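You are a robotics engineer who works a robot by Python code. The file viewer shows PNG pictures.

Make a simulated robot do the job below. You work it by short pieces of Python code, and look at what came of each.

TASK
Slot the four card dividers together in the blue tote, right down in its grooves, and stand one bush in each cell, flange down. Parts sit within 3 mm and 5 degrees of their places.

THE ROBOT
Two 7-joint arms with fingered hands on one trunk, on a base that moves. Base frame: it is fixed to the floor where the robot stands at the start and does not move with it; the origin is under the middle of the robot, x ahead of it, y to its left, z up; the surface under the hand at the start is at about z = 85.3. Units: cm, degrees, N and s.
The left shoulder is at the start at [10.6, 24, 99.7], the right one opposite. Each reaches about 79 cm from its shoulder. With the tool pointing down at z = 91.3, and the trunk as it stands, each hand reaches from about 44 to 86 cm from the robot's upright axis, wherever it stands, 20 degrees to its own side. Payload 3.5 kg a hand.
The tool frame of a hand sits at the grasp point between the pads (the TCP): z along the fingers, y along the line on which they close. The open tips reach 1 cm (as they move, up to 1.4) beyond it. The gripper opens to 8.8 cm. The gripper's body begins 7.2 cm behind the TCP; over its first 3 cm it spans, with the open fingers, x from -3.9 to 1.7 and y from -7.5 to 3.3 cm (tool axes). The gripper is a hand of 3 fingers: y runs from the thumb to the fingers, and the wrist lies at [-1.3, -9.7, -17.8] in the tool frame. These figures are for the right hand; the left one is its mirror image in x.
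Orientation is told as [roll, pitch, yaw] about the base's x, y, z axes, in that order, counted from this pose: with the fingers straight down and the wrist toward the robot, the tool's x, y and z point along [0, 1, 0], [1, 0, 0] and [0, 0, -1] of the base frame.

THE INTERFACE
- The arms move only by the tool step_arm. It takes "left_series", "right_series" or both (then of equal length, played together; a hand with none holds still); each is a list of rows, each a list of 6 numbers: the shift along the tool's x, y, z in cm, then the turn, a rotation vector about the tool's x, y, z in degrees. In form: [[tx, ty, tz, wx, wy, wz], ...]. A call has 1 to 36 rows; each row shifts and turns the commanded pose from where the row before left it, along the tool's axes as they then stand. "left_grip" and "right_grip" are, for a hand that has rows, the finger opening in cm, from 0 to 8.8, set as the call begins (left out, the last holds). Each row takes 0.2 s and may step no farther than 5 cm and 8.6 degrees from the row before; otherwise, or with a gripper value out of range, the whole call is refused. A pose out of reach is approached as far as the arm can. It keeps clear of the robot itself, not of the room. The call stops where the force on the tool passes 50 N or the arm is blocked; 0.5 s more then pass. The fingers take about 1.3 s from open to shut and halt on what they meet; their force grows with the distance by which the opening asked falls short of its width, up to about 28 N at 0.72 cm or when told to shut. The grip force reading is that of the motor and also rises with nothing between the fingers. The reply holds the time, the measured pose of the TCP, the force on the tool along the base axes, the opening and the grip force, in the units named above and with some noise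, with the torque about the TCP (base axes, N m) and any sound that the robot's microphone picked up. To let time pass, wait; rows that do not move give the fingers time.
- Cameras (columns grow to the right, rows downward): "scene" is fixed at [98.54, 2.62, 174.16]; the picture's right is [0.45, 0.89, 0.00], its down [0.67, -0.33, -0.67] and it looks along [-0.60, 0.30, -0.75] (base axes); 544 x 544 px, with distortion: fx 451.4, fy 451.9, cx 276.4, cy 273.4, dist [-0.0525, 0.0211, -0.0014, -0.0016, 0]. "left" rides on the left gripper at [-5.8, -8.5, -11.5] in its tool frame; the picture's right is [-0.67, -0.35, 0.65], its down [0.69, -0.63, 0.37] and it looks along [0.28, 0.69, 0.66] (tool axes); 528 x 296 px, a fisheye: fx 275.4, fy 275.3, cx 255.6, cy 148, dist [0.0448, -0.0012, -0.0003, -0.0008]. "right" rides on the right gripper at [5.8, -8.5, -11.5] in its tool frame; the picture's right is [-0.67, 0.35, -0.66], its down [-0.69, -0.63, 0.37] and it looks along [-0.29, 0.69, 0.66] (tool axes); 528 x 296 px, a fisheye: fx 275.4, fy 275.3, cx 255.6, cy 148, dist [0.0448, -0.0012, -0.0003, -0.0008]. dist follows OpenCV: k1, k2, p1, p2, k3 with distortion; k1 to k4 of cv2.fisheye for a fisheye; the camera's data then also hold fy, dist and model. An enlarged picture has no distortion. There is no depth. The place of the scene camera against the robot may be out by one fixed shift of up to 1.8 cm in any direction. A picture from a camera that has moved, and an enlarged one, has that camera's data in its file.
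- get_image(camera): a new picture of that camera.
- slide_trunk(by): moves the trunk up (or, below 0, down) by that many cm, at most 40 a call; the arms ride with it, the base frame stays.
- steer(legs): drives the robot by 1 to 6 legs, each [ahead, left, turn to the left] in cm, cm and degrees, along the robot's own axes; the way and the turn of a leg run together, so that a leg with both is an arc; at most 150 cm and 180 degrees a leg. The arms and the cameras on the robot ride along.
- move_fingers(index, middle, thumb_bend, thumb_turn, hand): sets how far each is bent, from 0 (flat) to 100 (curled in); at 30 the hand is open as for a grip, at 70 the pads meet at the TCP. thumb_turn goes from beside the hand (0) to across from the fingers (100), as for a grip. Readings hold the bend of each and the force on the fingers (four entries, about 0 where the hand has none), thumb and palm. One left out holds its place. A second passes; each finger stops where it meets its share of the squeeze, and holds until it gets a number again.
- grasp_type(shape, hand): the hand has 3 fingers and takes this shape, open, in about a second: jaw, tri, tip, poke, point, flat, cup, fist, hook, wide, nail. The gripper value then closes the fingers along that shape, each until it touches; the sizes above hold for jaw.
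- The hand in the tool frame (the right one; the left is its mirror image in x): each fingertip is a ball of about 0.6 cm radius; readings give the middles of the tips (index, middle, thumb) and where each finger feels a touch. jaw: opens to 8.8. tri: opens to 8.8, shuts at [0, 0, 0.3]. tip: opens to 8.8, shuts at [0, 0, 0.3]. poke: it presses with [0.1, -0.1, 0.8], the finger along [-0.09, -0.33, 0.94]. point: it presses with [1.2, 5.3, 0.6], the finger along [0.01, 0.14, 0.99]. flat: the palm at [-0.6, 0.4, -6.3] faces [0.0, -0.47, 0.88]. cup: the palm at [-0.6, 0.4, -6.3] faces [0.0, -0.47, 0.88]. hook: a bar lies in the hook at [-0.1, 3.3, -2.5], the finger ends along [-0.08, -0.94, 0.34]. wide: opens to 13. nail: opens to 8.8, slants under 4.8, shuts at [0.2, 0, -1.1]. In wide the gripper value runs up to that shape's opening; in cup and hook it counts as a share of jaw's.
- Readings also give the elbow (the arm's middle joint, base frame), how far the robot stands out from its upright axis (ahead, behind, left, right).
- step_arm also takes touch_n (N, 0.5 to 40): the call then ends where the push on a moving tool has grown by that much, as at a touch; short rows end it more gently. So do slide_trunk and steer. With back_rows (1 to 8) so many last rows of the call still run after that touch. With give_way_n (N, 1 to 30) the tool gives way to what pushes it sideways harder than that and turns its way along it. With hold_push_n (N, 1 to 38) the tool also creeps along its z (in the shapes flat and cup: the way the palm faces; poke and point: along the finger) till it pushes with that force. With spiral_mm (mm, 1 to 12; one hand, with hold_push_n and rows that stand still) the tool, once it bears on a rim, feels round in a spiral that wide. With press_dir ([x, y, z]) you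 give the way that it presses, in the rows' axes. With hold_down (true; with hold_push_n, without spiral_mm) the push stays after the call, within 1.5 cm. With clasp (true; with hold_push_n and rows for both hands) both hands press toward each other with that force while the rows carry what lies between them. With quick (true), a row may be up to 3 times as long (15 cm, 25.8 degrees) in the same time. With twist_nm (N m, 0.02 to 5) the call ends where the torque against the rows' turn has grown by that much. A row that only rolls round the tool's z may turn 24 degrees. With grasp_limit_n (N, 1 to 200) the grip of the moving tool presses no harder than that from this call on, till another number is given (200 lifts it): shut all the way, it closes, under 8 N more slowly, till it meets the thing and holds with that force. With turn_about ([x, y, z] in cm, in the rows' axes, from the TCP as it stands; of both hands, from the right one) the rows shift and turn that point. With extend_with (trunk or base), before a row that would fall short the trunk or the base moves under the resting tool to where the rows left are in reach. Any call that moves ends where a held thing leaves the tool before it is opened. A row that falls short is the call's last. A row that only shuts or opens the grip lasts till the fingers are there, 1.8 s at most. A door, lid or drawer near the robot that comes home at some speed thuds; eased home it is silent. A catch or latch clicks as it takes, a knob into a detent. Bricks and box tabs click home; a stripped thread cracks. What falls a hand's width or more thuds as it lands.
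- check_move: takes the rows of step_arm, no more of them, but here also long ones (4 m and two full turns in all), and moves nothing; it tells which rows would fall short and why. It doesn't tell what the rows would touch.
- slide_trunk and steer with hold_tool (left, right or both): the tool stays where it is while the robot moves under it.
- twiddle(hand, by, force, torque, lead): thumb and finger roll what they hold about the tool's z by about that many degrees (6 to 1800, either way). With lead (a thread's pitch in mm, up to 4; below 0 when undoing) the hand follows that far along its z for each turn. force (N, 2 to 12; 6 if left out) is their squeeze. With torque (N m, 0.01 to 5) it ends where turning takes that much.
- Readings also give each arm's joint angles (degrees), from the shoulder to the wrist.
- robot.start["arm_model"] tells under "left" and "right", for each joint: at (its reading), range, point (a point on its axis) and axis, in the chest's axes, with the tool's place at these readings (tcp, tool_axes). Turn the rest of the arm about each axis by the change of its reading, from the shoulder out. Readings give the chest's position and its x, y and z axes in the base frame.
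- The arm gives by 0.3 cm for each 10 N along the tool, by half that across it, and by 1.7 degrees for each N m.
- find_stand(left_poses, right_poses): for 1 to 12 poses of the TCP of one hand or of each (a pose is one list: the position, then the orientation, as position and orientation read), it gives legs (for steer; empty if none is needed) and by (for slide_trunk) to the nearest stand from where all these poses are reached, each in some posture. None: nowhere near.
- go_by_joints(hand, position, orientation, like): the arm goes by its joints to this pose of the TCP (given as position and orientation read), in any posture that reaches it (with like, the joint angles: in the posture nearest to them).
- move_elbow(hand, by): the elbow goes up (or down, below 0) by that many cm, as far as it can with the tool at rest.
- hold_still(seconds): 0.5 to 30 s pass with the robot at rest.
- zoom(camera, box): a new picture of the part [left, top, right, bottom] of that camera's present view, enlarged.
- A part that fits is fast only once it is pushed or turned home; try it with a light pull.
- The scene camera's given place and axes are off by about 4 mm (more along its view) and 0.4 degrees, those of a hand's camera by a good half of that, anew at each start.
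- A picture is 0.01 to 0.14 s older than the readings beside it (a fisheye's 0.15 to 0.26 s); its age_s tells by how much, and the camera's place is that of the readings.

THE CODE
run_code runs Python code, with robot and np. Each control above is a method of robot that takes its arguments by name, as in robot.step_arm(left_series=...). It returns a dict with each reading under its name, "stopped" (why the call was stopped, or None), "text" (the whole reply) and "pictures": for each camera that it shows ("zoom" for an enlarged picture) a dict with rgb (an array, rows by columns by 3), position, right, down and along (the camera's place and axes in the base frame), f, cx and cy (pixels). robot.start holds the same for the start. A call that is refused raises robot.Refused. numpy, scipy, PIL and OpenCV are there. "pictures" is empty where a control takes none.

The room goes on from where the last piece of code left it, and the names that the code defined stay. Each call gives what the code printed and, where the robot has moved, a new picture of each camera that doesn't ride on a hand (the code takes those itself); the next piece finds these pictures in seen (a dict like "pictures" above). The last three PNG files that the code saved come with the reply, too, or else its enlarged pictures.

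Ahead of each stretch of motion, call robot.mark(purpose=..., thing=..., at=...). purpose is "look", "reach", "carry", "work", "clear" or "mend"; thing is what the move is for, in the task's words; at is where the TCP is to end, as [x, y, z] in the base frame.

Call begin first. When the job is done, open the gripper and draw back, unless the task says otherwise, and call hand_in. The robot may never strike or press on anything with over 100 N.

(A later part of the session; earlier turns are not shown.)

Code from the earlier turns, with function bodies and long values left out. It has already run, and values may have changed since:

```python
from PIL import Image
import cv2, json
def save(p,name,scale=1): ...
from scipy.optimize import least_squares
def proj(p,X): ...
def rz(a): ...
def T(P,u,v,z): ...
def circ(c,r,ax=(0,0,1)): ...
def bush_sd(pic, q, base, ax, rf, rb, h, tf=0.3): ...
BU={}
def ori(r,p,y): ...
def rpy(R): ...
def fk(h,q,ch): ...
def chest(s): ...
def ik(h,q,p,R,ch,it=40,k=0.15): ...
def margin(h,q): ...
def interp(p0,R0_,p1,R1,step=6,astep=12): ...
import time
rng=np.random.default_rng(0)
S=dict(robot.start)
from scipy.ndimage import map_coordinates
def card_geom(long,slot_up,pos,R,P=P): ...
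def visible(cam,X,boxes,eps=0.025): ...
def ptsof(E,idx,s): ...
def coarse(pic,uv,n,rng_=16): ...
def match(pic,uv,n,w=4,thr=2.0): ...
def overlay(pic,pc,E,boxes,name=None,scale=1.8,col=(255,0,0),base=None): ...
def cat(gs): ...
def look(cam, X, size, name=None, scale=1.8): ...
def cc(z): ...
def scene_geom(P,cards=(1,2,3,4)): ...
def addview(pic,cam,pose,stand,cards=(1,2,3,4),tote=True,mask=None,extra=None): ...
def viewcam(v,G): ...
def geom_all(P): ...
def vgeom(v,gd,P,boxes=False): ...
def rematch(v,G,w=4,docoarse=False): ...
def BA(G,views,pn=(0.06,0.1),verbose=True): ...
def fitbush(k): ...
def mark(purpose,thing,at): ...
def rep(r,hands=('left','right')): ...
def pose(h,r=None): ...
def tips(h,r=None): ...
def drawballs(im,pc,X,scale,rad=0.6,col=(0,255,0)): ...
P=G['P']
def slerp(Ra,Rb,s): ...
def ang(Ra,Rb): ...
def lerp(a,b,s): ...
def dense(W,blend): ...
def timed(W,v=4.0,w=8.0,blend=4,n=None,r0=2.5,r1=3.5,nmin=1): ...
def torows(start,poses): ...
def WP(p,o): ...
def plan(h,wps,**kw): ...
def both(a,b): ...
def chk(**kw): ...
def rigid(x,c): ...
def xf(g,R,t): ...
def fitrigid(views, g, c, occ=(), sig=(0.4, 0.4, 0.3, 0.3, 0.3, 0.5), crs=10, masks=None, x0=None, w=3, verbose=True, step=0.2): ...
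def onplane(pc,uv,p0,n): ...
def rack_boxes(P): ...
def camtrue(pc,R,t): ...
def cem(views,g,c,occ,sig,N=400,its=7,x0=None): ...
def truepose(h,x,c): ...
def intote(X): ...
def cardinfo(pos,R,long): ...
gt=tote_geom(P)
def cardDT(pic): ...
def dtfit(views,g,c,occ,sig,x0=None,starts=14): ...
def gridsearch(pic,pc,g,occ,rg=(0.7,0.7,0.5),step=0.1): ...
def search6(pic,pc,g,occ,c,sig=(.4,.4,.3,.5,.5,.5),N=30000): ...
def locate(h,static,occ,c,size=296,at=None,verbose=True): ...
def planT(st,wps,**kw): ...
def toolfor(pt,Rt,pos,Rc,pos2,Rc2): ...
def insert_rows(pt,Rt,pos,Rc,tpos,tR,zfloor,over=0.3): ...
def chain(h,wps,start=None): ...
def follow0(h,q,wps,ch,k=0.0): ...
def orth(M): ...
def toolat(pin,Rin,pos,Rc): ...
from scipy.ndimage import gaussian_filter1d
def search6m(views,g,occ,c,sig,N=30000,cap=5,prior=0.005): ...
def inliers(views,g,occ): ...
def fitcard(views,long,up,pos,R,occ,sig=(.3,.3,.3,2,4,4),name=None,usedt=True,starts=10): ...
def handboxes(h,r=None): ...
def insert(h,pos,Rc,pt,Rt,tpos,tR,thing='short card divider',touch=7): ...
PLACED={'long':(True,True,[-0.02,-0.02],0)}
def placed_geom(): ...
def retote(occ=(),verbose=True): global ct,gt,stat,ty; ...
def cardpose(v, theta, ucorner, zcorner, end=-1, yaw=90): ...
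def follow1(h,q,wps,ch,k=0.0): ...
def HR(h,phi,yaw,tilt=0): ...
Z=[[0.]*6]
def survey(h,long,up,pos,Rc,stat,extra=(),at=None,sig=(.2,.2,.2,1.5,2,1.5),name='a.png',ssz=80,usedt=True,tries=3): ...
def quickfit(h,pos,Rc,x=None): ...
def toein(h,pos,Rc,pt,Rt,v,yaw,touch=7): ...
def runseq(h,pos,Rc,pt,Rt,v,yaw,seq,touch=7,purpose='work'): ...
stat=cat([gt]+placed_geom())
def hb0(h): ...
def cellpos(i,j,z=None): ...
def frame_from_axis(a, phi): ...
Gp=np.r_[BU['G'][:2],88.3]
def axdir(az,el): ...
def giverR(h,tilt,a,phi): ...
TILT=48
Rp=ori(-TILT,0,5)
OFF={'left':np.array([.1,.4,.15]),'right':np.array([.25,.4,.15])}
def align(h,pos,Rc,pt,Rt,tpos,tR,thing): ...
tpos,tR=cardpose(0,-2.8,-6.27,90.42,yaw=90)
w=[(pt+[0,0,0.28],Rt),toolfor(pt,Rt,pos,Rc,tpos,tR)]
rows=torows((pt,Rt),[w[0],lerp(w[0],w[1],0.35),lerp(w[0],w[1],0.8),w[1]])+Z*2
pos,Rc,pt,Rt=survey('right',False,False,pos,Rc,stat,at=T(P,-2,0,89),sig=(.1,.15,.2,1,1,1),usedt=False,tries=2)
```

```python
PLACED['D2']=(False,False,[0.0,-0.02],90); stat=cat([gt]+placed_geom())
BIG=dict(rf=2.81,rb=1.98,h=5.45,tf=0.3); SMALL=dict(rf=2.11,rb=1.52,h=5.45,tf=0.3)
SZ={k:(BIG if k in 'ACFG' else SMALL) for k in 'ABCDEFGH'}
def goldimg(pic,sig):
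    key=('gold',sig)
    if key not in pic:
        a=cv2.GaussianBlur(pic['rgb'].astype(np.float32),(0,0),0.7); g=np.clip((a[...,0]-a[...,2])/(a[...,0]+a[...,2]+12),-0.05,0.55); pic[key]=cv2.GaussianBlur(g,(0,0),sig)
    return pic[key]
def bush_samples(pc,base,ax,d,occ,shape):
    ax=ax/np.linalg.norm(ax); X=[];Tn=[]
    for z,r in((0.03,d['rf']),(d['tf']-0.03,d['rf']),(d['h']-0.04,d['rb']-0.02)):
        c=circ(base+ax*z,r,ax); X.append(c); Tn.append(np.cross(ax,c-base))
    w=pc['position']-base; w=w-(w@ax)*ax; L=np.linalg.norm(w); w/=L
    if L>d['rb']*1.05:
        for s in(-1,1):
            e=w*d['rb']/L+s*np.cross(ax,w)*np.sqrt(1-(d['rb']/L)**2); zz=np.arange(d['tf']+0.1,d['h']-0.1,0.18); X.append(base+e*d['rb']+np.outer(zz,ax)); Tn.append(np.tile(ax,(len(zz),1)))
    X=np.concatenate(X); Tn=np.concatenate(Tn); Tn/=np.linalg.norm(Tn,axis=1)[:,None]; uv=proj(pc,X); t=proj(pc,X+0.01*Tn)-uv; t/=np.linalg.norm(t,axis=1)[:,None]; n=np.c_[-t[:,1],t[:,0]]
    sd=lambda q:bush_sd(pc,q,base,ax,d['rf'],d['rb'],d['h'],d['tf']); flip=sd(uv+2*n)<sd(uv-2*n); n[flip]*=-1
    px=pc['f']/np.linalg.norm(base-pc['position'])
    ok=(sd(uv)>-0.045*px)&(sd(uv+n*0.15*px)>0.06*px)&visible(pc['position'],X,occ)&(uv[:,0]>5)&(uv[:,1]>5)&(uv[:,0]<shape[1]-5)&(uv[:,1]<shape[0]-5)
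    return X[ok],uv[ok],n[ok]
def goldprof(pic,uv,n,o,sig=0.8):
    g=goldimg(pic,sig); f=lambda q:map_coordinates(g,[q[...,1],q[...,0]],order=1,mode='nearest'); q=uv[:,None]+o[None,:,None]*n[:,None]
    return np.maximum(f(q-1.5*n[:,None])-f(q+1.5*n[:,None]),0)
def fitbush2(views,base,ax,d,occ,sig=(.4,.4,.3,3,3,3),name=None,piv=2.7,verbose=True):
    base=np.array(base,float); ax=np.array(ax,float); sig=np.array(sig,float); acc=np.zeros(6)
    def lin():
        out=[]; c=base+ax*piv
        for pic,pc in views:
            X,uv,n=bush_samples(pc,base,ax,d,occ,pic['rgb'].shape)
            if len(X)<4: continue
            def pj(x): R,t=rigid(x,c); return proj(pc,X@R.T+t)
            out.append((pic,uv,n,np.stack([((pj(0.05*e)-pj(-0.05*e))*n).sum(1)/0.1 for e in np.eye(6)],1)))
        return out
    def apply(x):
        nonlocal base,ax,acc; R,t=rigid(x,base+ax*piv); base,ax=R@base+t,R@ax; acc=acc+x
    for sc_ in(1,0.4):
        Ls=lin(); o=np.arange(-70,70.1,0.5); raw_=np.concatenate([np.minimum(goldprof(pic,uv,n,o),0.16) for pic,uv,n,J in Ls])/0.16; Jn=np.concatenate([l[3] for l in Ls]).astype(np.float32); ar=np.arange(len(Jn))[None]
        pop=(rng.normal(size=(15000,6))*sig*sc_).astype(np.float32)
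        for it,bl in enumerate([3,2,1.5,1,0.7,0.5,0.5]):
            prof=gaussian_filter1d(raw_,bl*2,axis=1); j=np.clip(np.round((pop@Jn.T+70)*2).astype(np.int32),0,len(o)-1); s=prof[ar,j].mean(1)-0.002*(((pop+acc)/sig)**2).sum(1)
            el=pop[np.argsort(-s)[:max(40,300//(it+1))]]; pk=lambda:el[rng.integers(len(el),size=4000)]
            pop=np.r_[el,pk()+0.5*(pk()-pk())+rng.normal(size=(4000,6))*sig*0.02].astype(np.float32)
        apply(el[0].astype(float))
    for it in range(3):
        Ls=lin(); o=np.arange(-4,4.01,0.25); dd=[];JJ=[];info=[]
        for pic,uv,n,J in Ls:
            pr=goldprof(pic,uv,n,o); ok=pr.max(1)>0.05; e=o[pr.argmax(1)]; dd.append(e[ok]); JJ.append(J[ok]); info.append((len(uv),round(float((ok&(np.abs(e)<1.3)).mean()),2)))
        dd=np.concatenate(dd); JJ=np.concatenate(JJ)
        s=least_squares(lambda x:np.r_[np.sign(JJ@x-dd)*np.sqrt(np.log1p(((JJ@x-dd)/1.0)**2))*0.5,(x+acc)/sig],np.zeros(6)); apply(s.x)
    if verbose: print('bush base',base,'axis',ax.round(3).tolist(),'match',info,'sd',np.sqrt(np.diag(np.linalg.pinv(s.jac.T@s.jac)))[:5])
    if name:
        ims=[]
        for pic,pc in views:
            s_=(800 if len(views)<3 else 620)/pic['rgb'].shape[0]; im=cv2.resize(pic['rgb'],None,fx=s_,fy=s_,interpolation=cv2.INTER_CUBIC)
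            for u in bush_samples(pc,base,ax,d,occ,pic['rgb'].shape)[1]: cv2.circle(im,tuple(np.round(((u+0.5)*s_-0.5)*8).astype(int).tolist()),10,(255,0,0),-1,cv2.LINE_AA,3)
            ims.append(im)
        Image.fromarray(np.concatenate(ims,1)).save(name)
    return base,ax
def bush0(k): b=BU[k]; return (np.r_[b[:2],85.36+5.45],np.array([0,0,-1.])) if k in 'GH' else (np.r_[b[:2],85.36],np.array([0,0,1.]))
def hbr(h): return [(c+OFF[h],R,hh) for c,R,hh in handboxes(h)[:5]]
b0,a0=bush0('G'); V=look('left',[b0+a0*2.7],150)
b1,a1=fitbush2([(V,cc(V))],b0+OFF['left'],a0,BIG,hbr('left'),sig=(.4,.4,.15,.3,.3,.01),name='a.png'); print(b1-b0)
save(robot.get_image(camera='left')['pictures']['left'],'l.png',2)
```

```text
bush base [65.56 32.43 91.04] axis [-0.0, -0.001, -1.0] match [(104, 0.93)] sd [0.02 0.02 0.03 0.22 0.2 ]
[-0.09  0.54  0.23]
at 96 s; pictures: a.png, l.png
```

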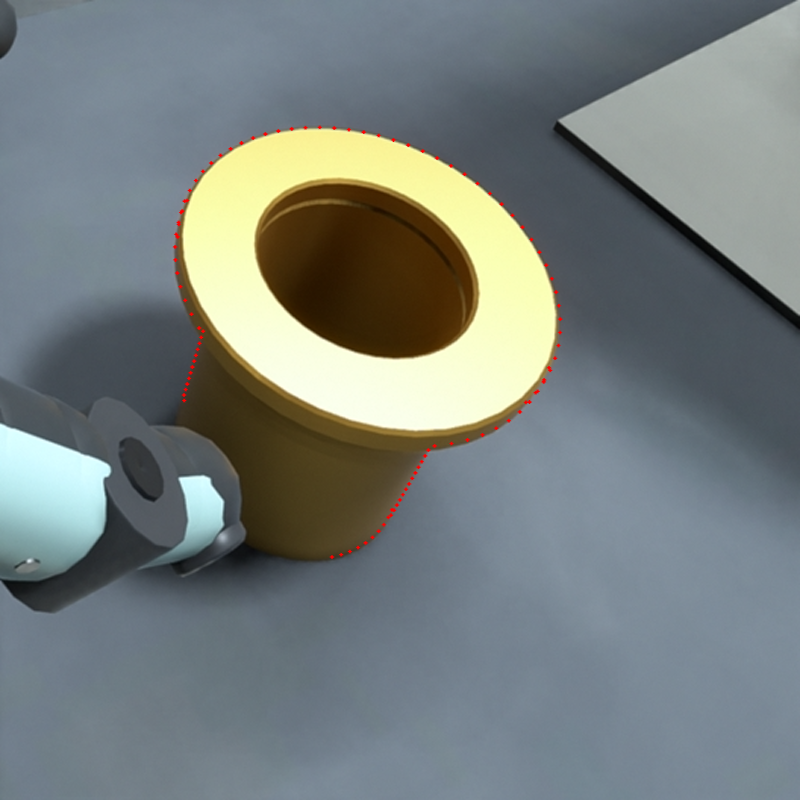

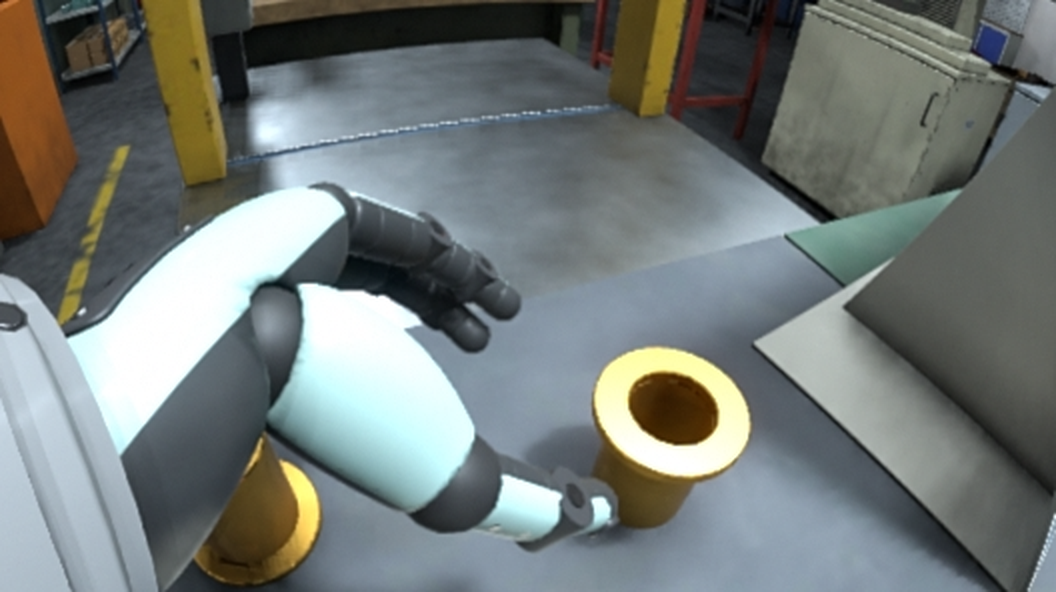

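```python
def follow2(h,q,wps,ch,skip=0):
    p,R,_,_=fk(h,q,ch); wm=999; ez=999; wz=999; we=0; mj=0; qs=[]; tot=0; sg=1 if h=='right' else -1
    for i,(p1,o) in enumerate(wps):
        p1,R1=WP(p1,o)
        for pp,RR in interp(p,R,p1,R1,4,8):
            q0=q; q,e,a=ik(h,q,pp,RR,ch,it=4,k=0); pts=fk(h,q,ch)[2]; wm=min(wm,margin(h,q)); ez=min(ez,pts[3,2]); we=max(we,e); mj=max(mj,np.abs(q-q0).max()); tot+=np.abs(q-q0).max()
            if i>=skip: wz=min(wz,pts[5,2],pts[6,2],(pp+RR@[5.8*sg,-8.5,-11.5])[2]+2)
        p,R=p1,R1; qs.append(q)
    return dict(m=round(wm),ez=round(ez),wz=round(wz),e=round(float(we),1),jump=round(mj),tot=round(tot)),qs
def cost(s): return -(min(s['m'],28)-s['tot']/14-max(0,s['jump']-10)/2-max(0,101-s['ez'])*3-max(0,101-s['wz'])*3)
CH=chest(S); qR=np.array(S['right_joint angles']); pr,Rr=pose('right')
qG=follow2('left',np.array(S['left_joint angles']),[(Gp,Rp),(Gp+[-0.5,0.5,5],Rp)],CH)[1][-1]
t0=time.time(); res_=[]
for hc in([48,34,108],[47,33,113]):
  hc=np.array(hc,float)
  for az in(-20,-8,4):
    for el in(0,12,24):
      a=axdir(az,el); bl=[];br=[]
      for phi in range(-45,61,15):
        s,q=follow2('left',qG,[(hc-a*1,giverR('left',TILT,a,phi))],CH)
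        if s['e']<0.2: bl.append((cost(s),phi,s))
        if -30<=phi<=30:
          R_=frame_from_axis(-a,phi); s,q=follow2('right',qR,[(pr+[0,0,5],Rr),(hc+a*8,R_),(hc+a*1.5,R_),(cellpos(-1,3,96),ori(0,0,53))],CH)
          if s['e']<0.2: br.append((cost(s),phi,s))
      if bl and br: res_.append((min(bl,key=lambda x:x[0]),min(br,key=lambda x:x[0]),hc,az,el))
res_.sort(key=lambda r:(r[0][0]+r[1][0]))
for l,r_,hc,az,el in res_[:8]: print(hc,az,el,'L',l[1:],'R',r_[1:])
print(time.time()-t0)
```

```text
[ 47.  33. 113.] -20 24 L (-45, {'m': 31, 'ez': 97, 'wz': 102, 'e': 0.0, 'jump': 5, 'tot': 65}) R (0, {'m': 21, 'ez': 107, 'wz': 105, 'e': 0.0, 'jump': 27, 'tot': 211})
[ 47.  33. 113.] -8 12 L (-15, {'m': 40, 'ez': 100, 'wz': 99, 'e': 0.0, 'jump': 10, 'tot': 79}) R (30, {'m': 8, 'ez': 115, 'wz': 105, 'e': 0.0, 'jump': 7, 'tot': 180})
[ 47.  33. 113.] -8 0 L (0, {'m': 45, 'ez': 105, 'wz': 99, 'e': 0.0, 'jump': 16, 'tot': 90}) R (30, {'m': 1, 'ez': 115, 'wz': 105, 'e': 0.0, 'jump': 7, 'tot': 174})
[ 48.  34. 108.] -8 0 L (-15, {'m': 43, 'ez': 101, 'wz': 97, 'e': 0.0, 'jump': 9, 'tot': 74}) R (30, {'m': 0, 'ez': 113, 'wz': 105, 'e': 0.0, 'jump': 7, 'tot': 173})
[ 47.  33. 113.] 4 12 L (15, {'m': 50, 'ez': 100, 'wz': 95, 'e': 0.0, 'jump': 11, 'tot': 107}) R (15, {'m': 10, 'ez': 115, 'wz': 105, 'e': 0.0, 'jump': 8, 'tot': 170})
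[ 47.  33. 113.] -8 24 L (-15, {'m': 46, 'ez': 100, 'wz': 97, 'e': 0.0, 'jump': 16, 'tot': 97}) R (0, {'m': 6, 'ez': 115, 'wz': 105, 'e': 0.0, 'jump': 12, 'tot': 166})
[ 47.  33. 113.] 4 0 L (15, {'m': 53, 'ez': 101, 'wz': 97, 'e': 0.0, 'jump': 11, 'tot': 94}) R (15, {'m': 0, 'ez': 114, 'wz': 105, 'e': 0.0, 'jump': 8, 'tot': 183})
[ 48.  34. 108.] -8 12 L (-15, {'m': 49, 'ez': 102, 'wz': 94, 'e': 0.0, 'jump': 16, 'tot': 93}) R (30, {'m': 10, 'ez': 115, 'wz': 105, 'e': 0.0, 'jump': 6, 'tot': 168})
19.58331298828125
at 96 s; pictures: none, as the robot has not moved
```

```python
hcG=np.array([47.5,33,114.]); aG=axdir(-12,16); RLG=giverR('left',TILT,aG,-22); RRG=frame_from_axis(-aG,8)
print(rpy(RLG),rpy(RRG))
wr=[(pr+[0,0,5],Rr),(hcG+aG*12,RRG),(hcG+aG*2,RRG),(cellpos(-1,3,97),ori(0,0,53)),(cellpos(-1,3,90.5),ori(0,0,53))]
wl=[(Gp,Rp),(Gp+[-0.5,0.5,5],Rp),(hcG,RLG),(hcG-RLG[:,2]*6,RLG),(np.r_[BU['F'][:2],97],ori(0,0,-10))]
print(follow2('right',qR,wr,CH)); follow0('left',S['left_joint angles'],wl,CH)
print(robot.check_move(right_series=chain('right',wr))['text']); print(robot.check_move(left_series=chain('left',wl))['text'])
```

```text
[-154.84   17.9   -17.31] [ 73.95   4.47 -13.28]
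({'m': 0, 'ez': 115, 'wz': 104, 'e': 0.0, 'jump': 8, 'tot': 180}, [array([ 77.27,  28.81, -80.35,  99.07, 113.12, -55.77, -20.35]), array([ 102.93,   69.07, -105.05,  116.99,  146.03,   16.29,   33.03]), array([ 107.26,   49.87, -109.73,  111.69,  150.82,   31.52,   27.61]), array([ 152.9 ,   -7.18, -126.24,  118.25,  163.72,   30.48,   -8.81]), array([ 145.08,  -17.18, -130.65,  112.33,  162.36,   37.73,  -10.78])])
[65.65 31.89 88.3 ] err 0.0 margin 49 elbow [ 32.  61. 107.] minz 107 q [ 55.  28. -53.  51.  63. -22.  69.]
[65.15 32.39 93.3 ] err 0.0 margin 54 elbow [ 32.  64. 108.] minz 108 q [ 54.  33. -49.  63.  58. -32.  80.]
[ 47.5  33.  114. ] err 0.03 margin 38 elbow [ 24.  70. 101.] minz 101 q [ 31.  36. -48. 106.  77.  43.  88.]
[ 46.67  35.93 108.83] err 0.0 margin 39 elbow [ 22.  72. 100.] minz 100 q [ 27.  39. -52. 102.  63.  50.  98.]
[67.28 47.51 97.  ] err 14.64 margin 0 elbow [ 35.  54. 135.] minz 102 q [ 116.   31. -147.   70.   -4.    9.  172.]
every row is in reach
right fingertips at the last pose, as now bent (base frame): [[24.7, 45.4, 90.1], [25.9, 44.5, 90.1], [24.4, 44.2, 90.2]]
every row is in reach
left fingertips at the last pose, as now bent (base frame): [[70.6, 46.3, 96.7], [70.7, 47.9, 96.7], [63.7, 48.1, 96.7]]
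at 96 s; pictures: scene
```

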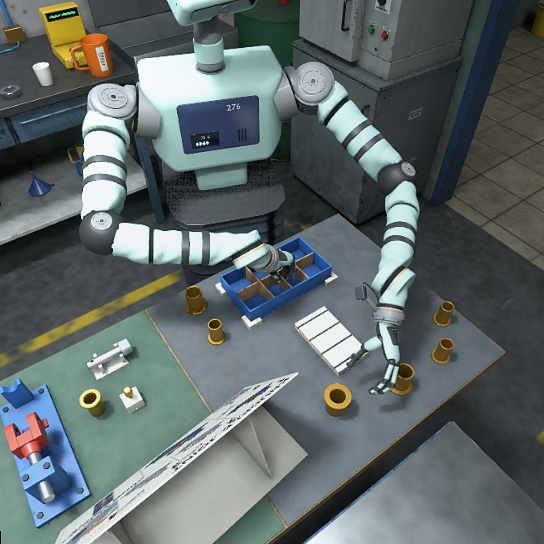

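```python
gp=b1+a1*2.8; tgt=gp-Rp@np.array([0.15,-0.05,0.3]); print(tgt,(tgt-pose('left')[0])@Rp)
rr=Z+plan('right',[(pr+[0,0,5],Rr),(hcG+aG*16,RRG)],blend=2.5,v=4,w=8.3,r0=3,r1=3)
rl=plan('left',[(tgt,Rp)],v=2,r0=3,r1=4)
rl=Z*max(0,len(rr)-len(rl)-2)+rl; rl,rr=both(rl+Z*2,rr); print(len(rl)); assert chk(left_series=rl,right_series=rr)
mark('reach','large bush, flange up',tgt)
r=rep(robot.step_arm(left_series=rl,right_series=rr,right_grip=1.8))
V=look('left',[gp],170); b2,a2=fitbush2([(V,cc(V))],b1,a0,BIG,hbr('left'),sig=(.3,.3,.15,.3,.3,.01),name='a.png')
p,R=pose('left'); print('grip point in tool',(b2+a2*2.8-p)@R)
look('scene',[gp],70,'b.png',1.6); look('scene',[T(P,0,0,88.5)],125,'c.png',1.7);
```

```text
[65.6  32.55 88.55] [ 0.17 -0.19  7.26]
21
t 102.0 stopped: None
left pos [65.45, 32.49, 88.44] ori [-48.1, -0.1, 4.8] F [0.5, 0.0, -0.1] T [-0.02, -0.01, 0.0] w 5.86 gf 0.1
   tips [[-0.57, 3.46, 0.29], [1.05, 3.39, 0.3], [0.02, -3.59, 0.24]] ff [0.0, 0.1, 0.1, 0.1, 0.0, 0.0] q [53.9, 29.5, -51.2, 54.0, 61.4, -23.0, 70.5] elbow [31.82, 62.07, 107.01]
right pos [44.36, 18.01, 118.22] ori [73.7, 4.8, -13.5] F [-0.4, -0.4, -0.3] T [0.0, 0.02, 0.0] w 1.89 gf 0.1
   tips [[0.47, 1.48, 0.32], [-0.82, 1.56, 0.28], [-0.04, -1.59, 0.18]] ff [0.1, 0.1, 0.0, 0.0, 0.0, 0.0] q [99.8, 76.3, -100.7, 117.5, 144.5, 8.4, 36.4] elbow [9.71, -13.59, 132.86]
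  * left joints allow a turn about the tool's z of : [0.0, -60.0]
  * right joints allow a turn about the tool's z of : [100.0, -20.0]
bush base [65.39 32.61 90.95] axis [-0.001, -0.001, -1.0] match [(77, 0.73)] sd [0.03 0.02 0.03 0.23 0.25]
grip point in tool [ 0.3  -0.06  0.1 ]
at 102 s; pictures: scene, a.png, b.png, c.png
```

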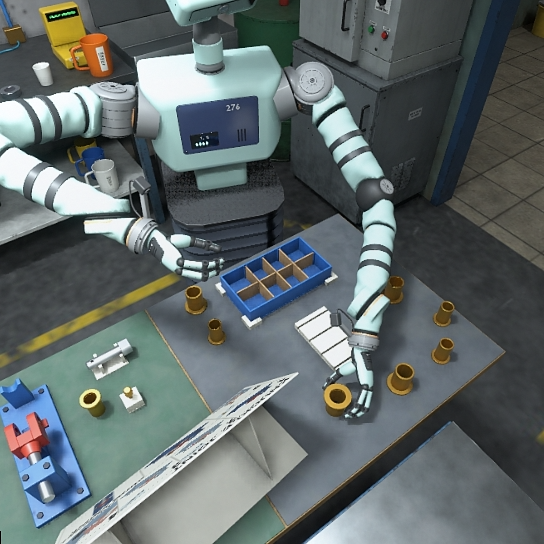

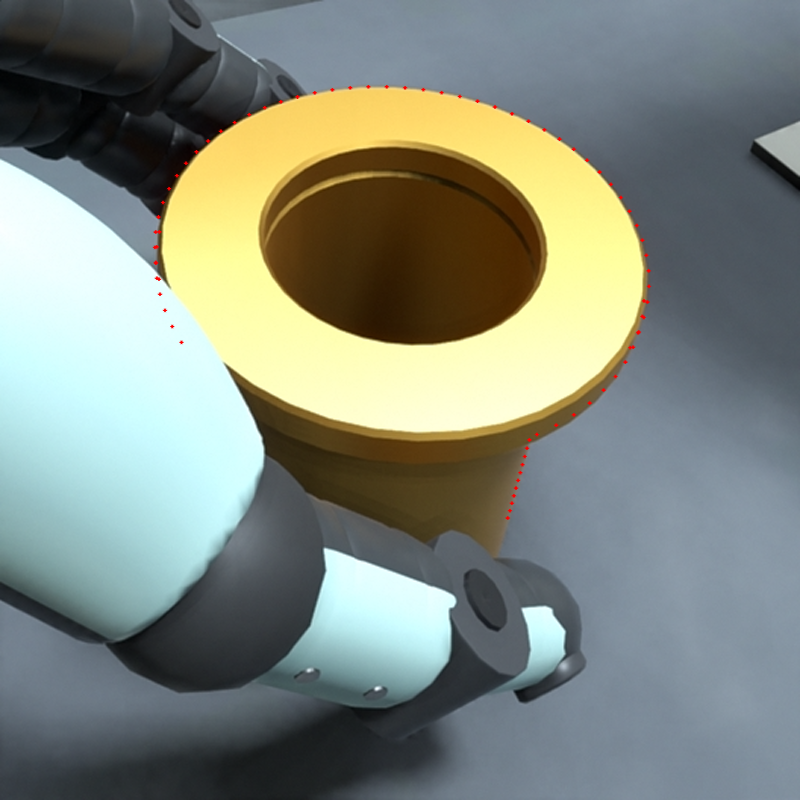

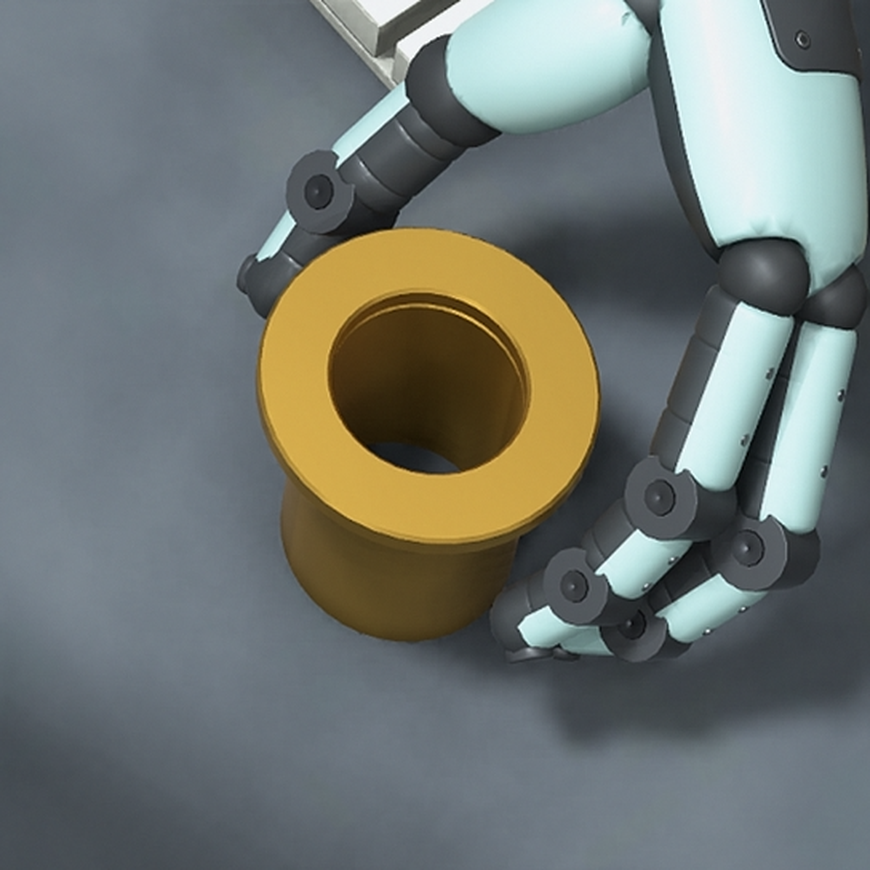

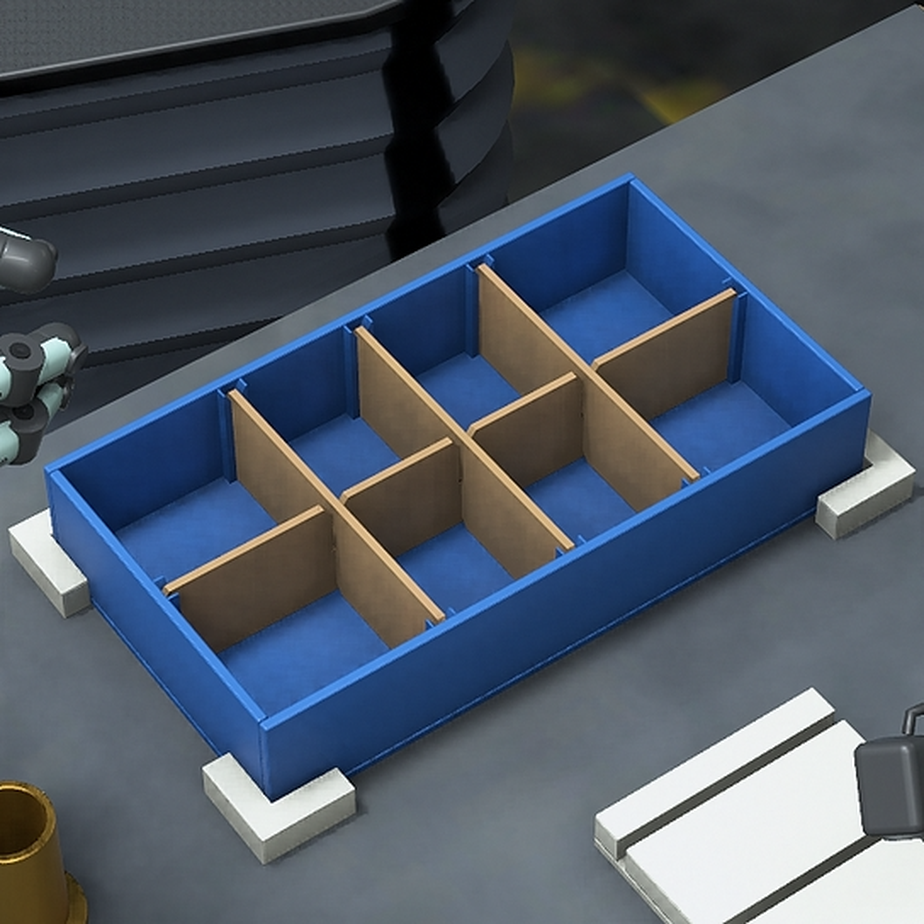

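```python
mark('reach','large bush, flange up',pose('left')[0])
r=rep(robot.step_arm(left_series=[[0.1,0,-0.1,0,0,0]]+Z*5,left_grip=0,grasp_limit_n=14),['left'])
V=look('left',[gp],170); b3,a3=fitbush2([(V,cc(V))],b2,a0,BIG,hbr('left'),sig=(.3,.3,.15,3,3,.01),name='a.png')
p,R=pose('left'); print('grip point in tool',(b3+a3*2.8-p)@R,'axis',(a3@R).round(3))
look('scene',[gp],70,'b.png',1.6);
```

```text
t 103.7 stopped: None
left pos [65.39, 32.64, 88.51] ori [-48.1, -0.1, 4.8] F [0.8, -0.1, 0.4] T [0.01, 0.02, 0.01] w 3.26 gf 14.4
   tips [[-0.49, 2.25, 0.27], [1.01, 2.09, 0.3], [0.06, -2.36, 0.16]] ff [8.1, 4.4, 0.0, 0.0, 12.1, 0.1] q [53.6, 29.9, -51.0, 54.8, 61.2, -23.3, 70.9] elbow [31.56, 62.27, 107.12]
  * left_mean force : [0.22, 0.11, 0.01]
  * left_touch : [[-0.5, 1.9, 0.35], [0.79, 1.84, 0.54], [0.05, -2.04, 0.19]]
  * right_mean force : [-0.13, 0.06, 0.26]
  * left joints allow a turn about the tool's z of : [0.0, -70.0]
bush base [65.34 32.48 91.1 ] axis [0.007, -0.01, -1.0] match [(64, 0.86)] sd [0.04 0.02 0.03 0.55 0.52]
grip point in tool [ 0.03 -0.04  0.28] axis [0.74 0.01 0.68]
at 104 s; pictures: scene, a.png, b.png
```

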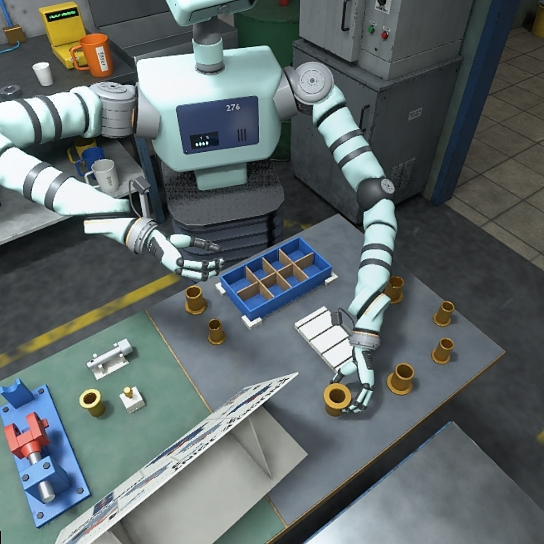

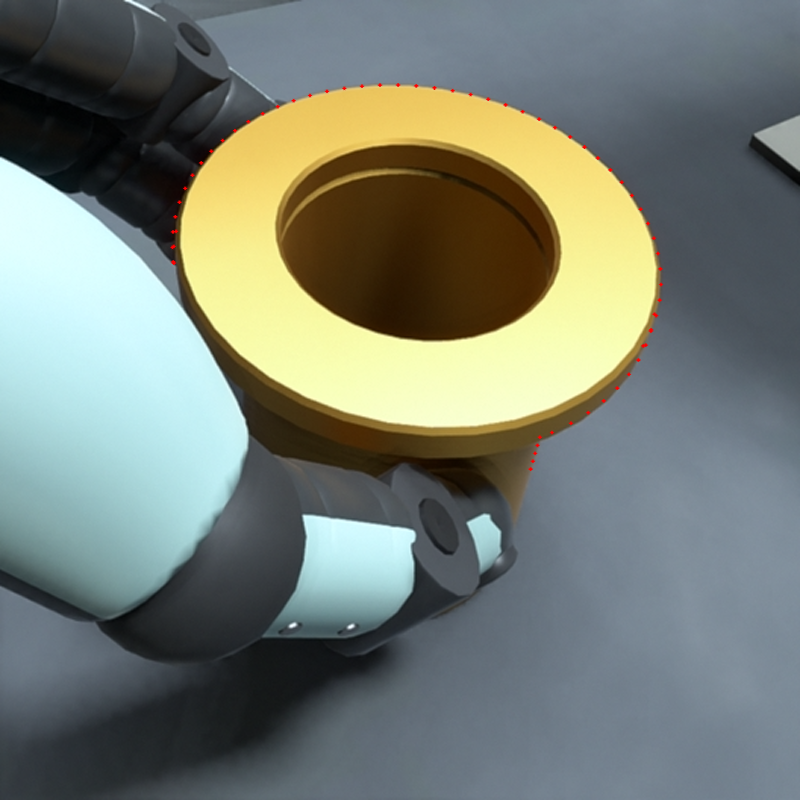

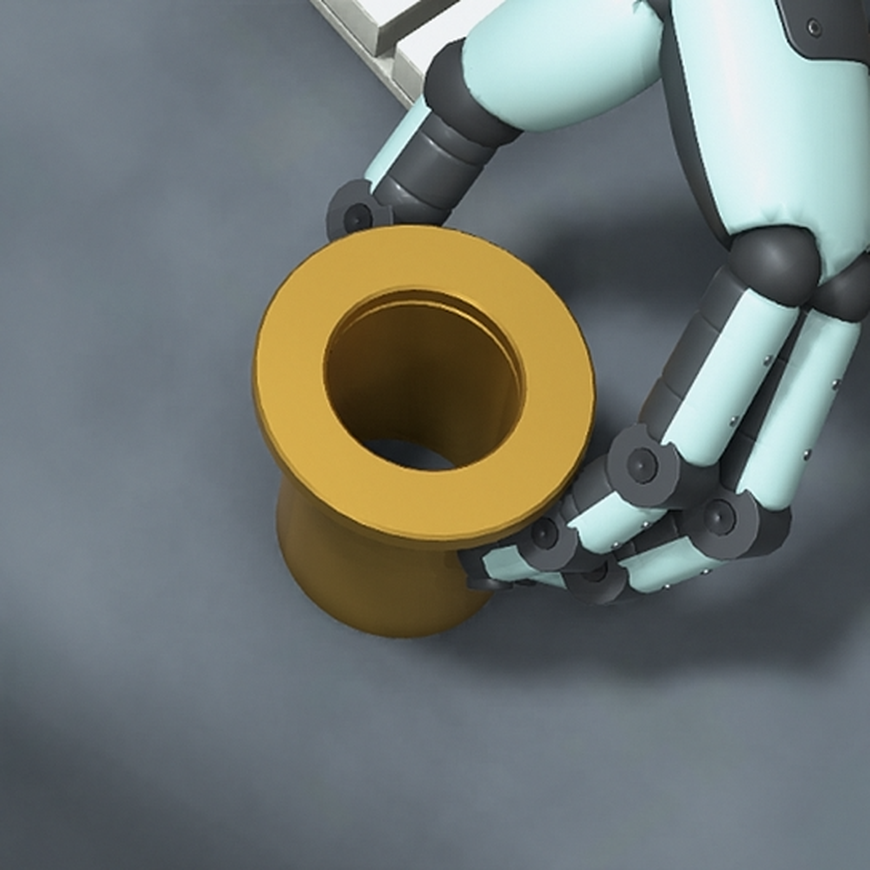

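```python
p,R=pose('left'); wl=[(p+[-0.5,0.5,6],R),(hcG,RLG)]
print(follow2('left',np.array(S['left_joint angles']),wl,CH,1))
rl=plan('left',wl,blend=3,v=3.5,w=7.5,r0=3,r1=4); rr=plan('right',[(hcG+aG*7,RRG)],v=2.5)
rr=Z*(len(rl)-len(rr)+1)+rr+Z*2; rl,rr=both(rl,rr); print(len(rl)); assert chk(left_series=rl,right_series=rr)
mark('carry','large bush, flange up',hcG)
r=rep(robot.step_arm(left_series=rl,right_series=rr,right_grip=5.6))
pl_,Rl_=pose('left'); ax=Rl_@(a3@R); base=pl_+Rl_@((b3-p)@R)
VL=look('left',[base+ax*2.7],180); VR=look('right',[base+ax*2.7],150); VS=look('scene',[base+ax*2.7],70)
oc=hbr('left')+hbr('right')
bL,aL=fitbush2([(VL,cc(VL))],base,ax,BIG,oc,sig=(.3,.3,.3,4,4,4),name='a.png')
bR,aR=fitbush2([(VR,cc(VR))],bL,aL,BIG,oc,sig=(.4,.4,.4,2,2,2),name='b.png')
save(VS,'c.png',1.6)
```

```text
({'m': 20, 'ez': 93, 'wz': 101, 'e': 0.0, 'jump': 13, 'tot': 99}, [array([ 53.69,  35.27, -47.14,  66.85,  58.56, -34.03,  81.12]), array([ 11.12,  -3.34,  -9.96, 105.23, 124.56, -18.23,  41.54])])
23
t 108.8 stopped: None
left pos [47.67, 33.0, 114.24] ori [-154.9, 18.3, -17.3] F [0.4, 0.3, -1.6] T [-0.01, -0.01, -0.02] w 3.09 gf 13.9
   tips [[-0.57, 2.21, 0.24], [0.97, 2.07, 0.23], [-0.2, -2.4, 0.29]] ff [9.6, 4.6, 0.0, 0.1, 13.0, 0.1] q [11.5, -2.6, -10.7, 105.8, 124.0, -16.6, 41.8] elbow [10.69, 55.3, 92.78]
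right pos [46.22, 26.37, 116.12] ori [74.3, 4.4, -13.2] F [-0.1, -0.4, 0.0] T [-0.01, 0.03, -0.01] w 5.46 gf 0.0
   tips [[0.44, 3.35, 0.27], [-0.92, 3.42, 0.3], [0.04, -3.48, 0.2]] ff [0.0, 0.1, 0.0, 0.1, 0.0, 0.1] q [106.1, 59.6, -108.5, 115.3, 147.8, 25.2, 30.4] elbow [16.61, -8.19, 134.02]
  * left_mean force : [-0.21, -0.21, -2.49]
  * left_touch : [[-0.58, 1.93, 0.35], [0.83, 1.69, 0.46], [-0.21, -2.02, 0.29]]
  * right_mean force : [0.26, 0.22, 0.12]
  * left joints allow a turn about the tool's z of : [0.0, -110.0]
  * right joints allow a turn about the tool's z of : [110.0, -360.0]
bush base [ 48.08  35.02 113.83] axis [-0.179, -0.927, 0.33] match [(57, 0.65)] sd [0.06 0.06 0.03 1.02 3.71]
bush base [ 48.16  34.77 114.2 ] axis [-0.167, -0.93, 0.326] match [(85, 0.6)] sd [0.04 0.05 0.04 0.55 1.87]
at 109 s; pictures: scene, a.png, b.png, c.png
```

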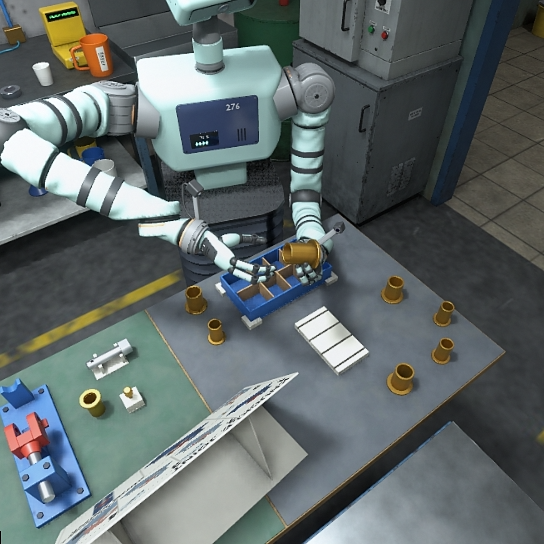

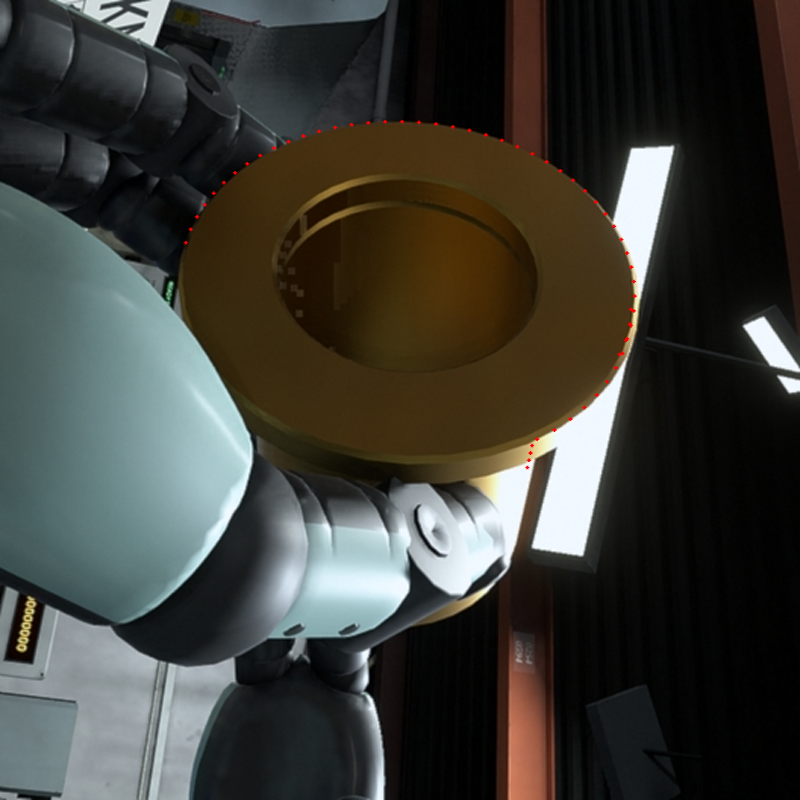

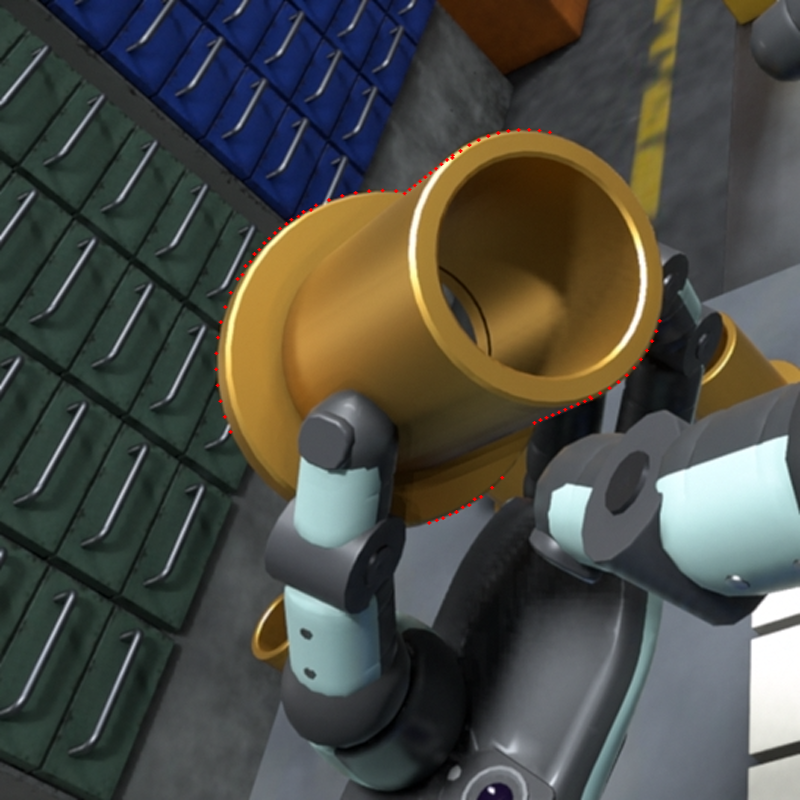

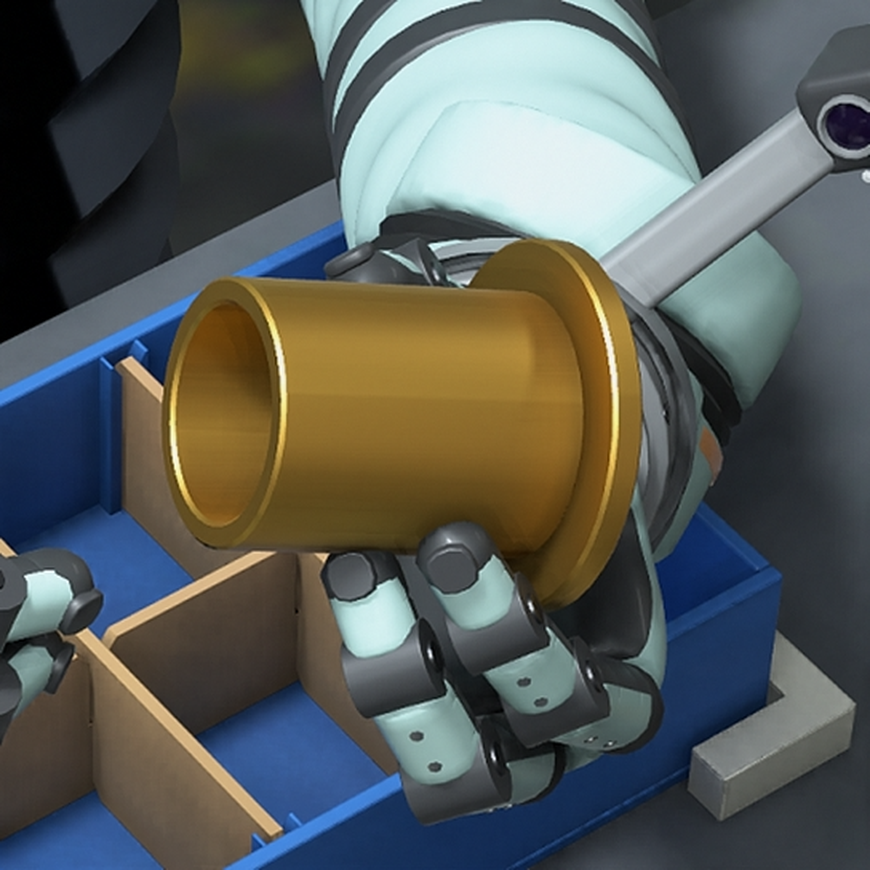

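```python
CH=chest(S); qL=np.array(S['left_joint angles']); qR=np.array(S['right_joint angles'])
def armclear(h,q,ch,extra=()):
    # least distance from the forearm's and wrist's axis to the tote's top, the table and the given points
    p,R,pts,_=fk(h,q,ch); sg=1 if h=='right' else -1
    X=np.concatenate([pts[a]+(pts[b]-pts[a])*np.linspace(0,1,8)[:,None] for a,b in((2,3),(3,4),(4,5),(5,6))]); U=intote(X)
    dt=np.linalg.norm(np.c_[np.maximum(np.abs(U[:,0])-6.9,0),np.maximum(np.abs(U[:,1])-12.6,0),np.maximum(U[:,2]-91.1,0)],axis=1).min()
    tb=np.linalg.norm(np.c_[np.maximum(-10.2-U[:,0],0),np.maximum(U[:,1]-32,0),np.maximum(U[:,2]-85.4,0)],axis=1).min()
    ex=min([np.linalg.norm(X-e,axis=1).min()-2 for e in extra]+[99])
    return round(min(dt,tb,ex),1)
print('left',armclear('left',qL,CH),fk('left',qL,CH)[2])
Pold=dict(P); retote(handboxes('left')+handboxes('right')+[(np.array([46,33,114.]),np.eye(3),np.array([4,4,4.]))])
bS,aS=fitbush2([(VS,cc(VS))],bR-OFF['right'],aR,BIG,handboxes('left')[:5],sig=(.3,.3,.3,2,2,2))
```

```text
left 4.2 [[  3.23  52.39 122.17]
 [  5.03  58.88 122.2 ]
 [  6.04  58.21 113.24]
 [ 10.96  55.36  92.74]
 [ 19.5   51.12  93.73]
 [ 35.52  43.27 101.46]
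 [ 39.15  40.18 104.23]]
fit [-0.    0.    0.    0.    0.    0.04] sd [0.01 0.01 0.   0.01 0.01 0.07] n/med [(320, 0.24)]
bush base [ 48.1   34.59 114.37] axis [-0.141, -0.925, 0.352] match [(109, 0.79)] sd [0.11 0.07 0.13 0.56 1.86]
at 109 s; pictures: 393_zoom.png
```

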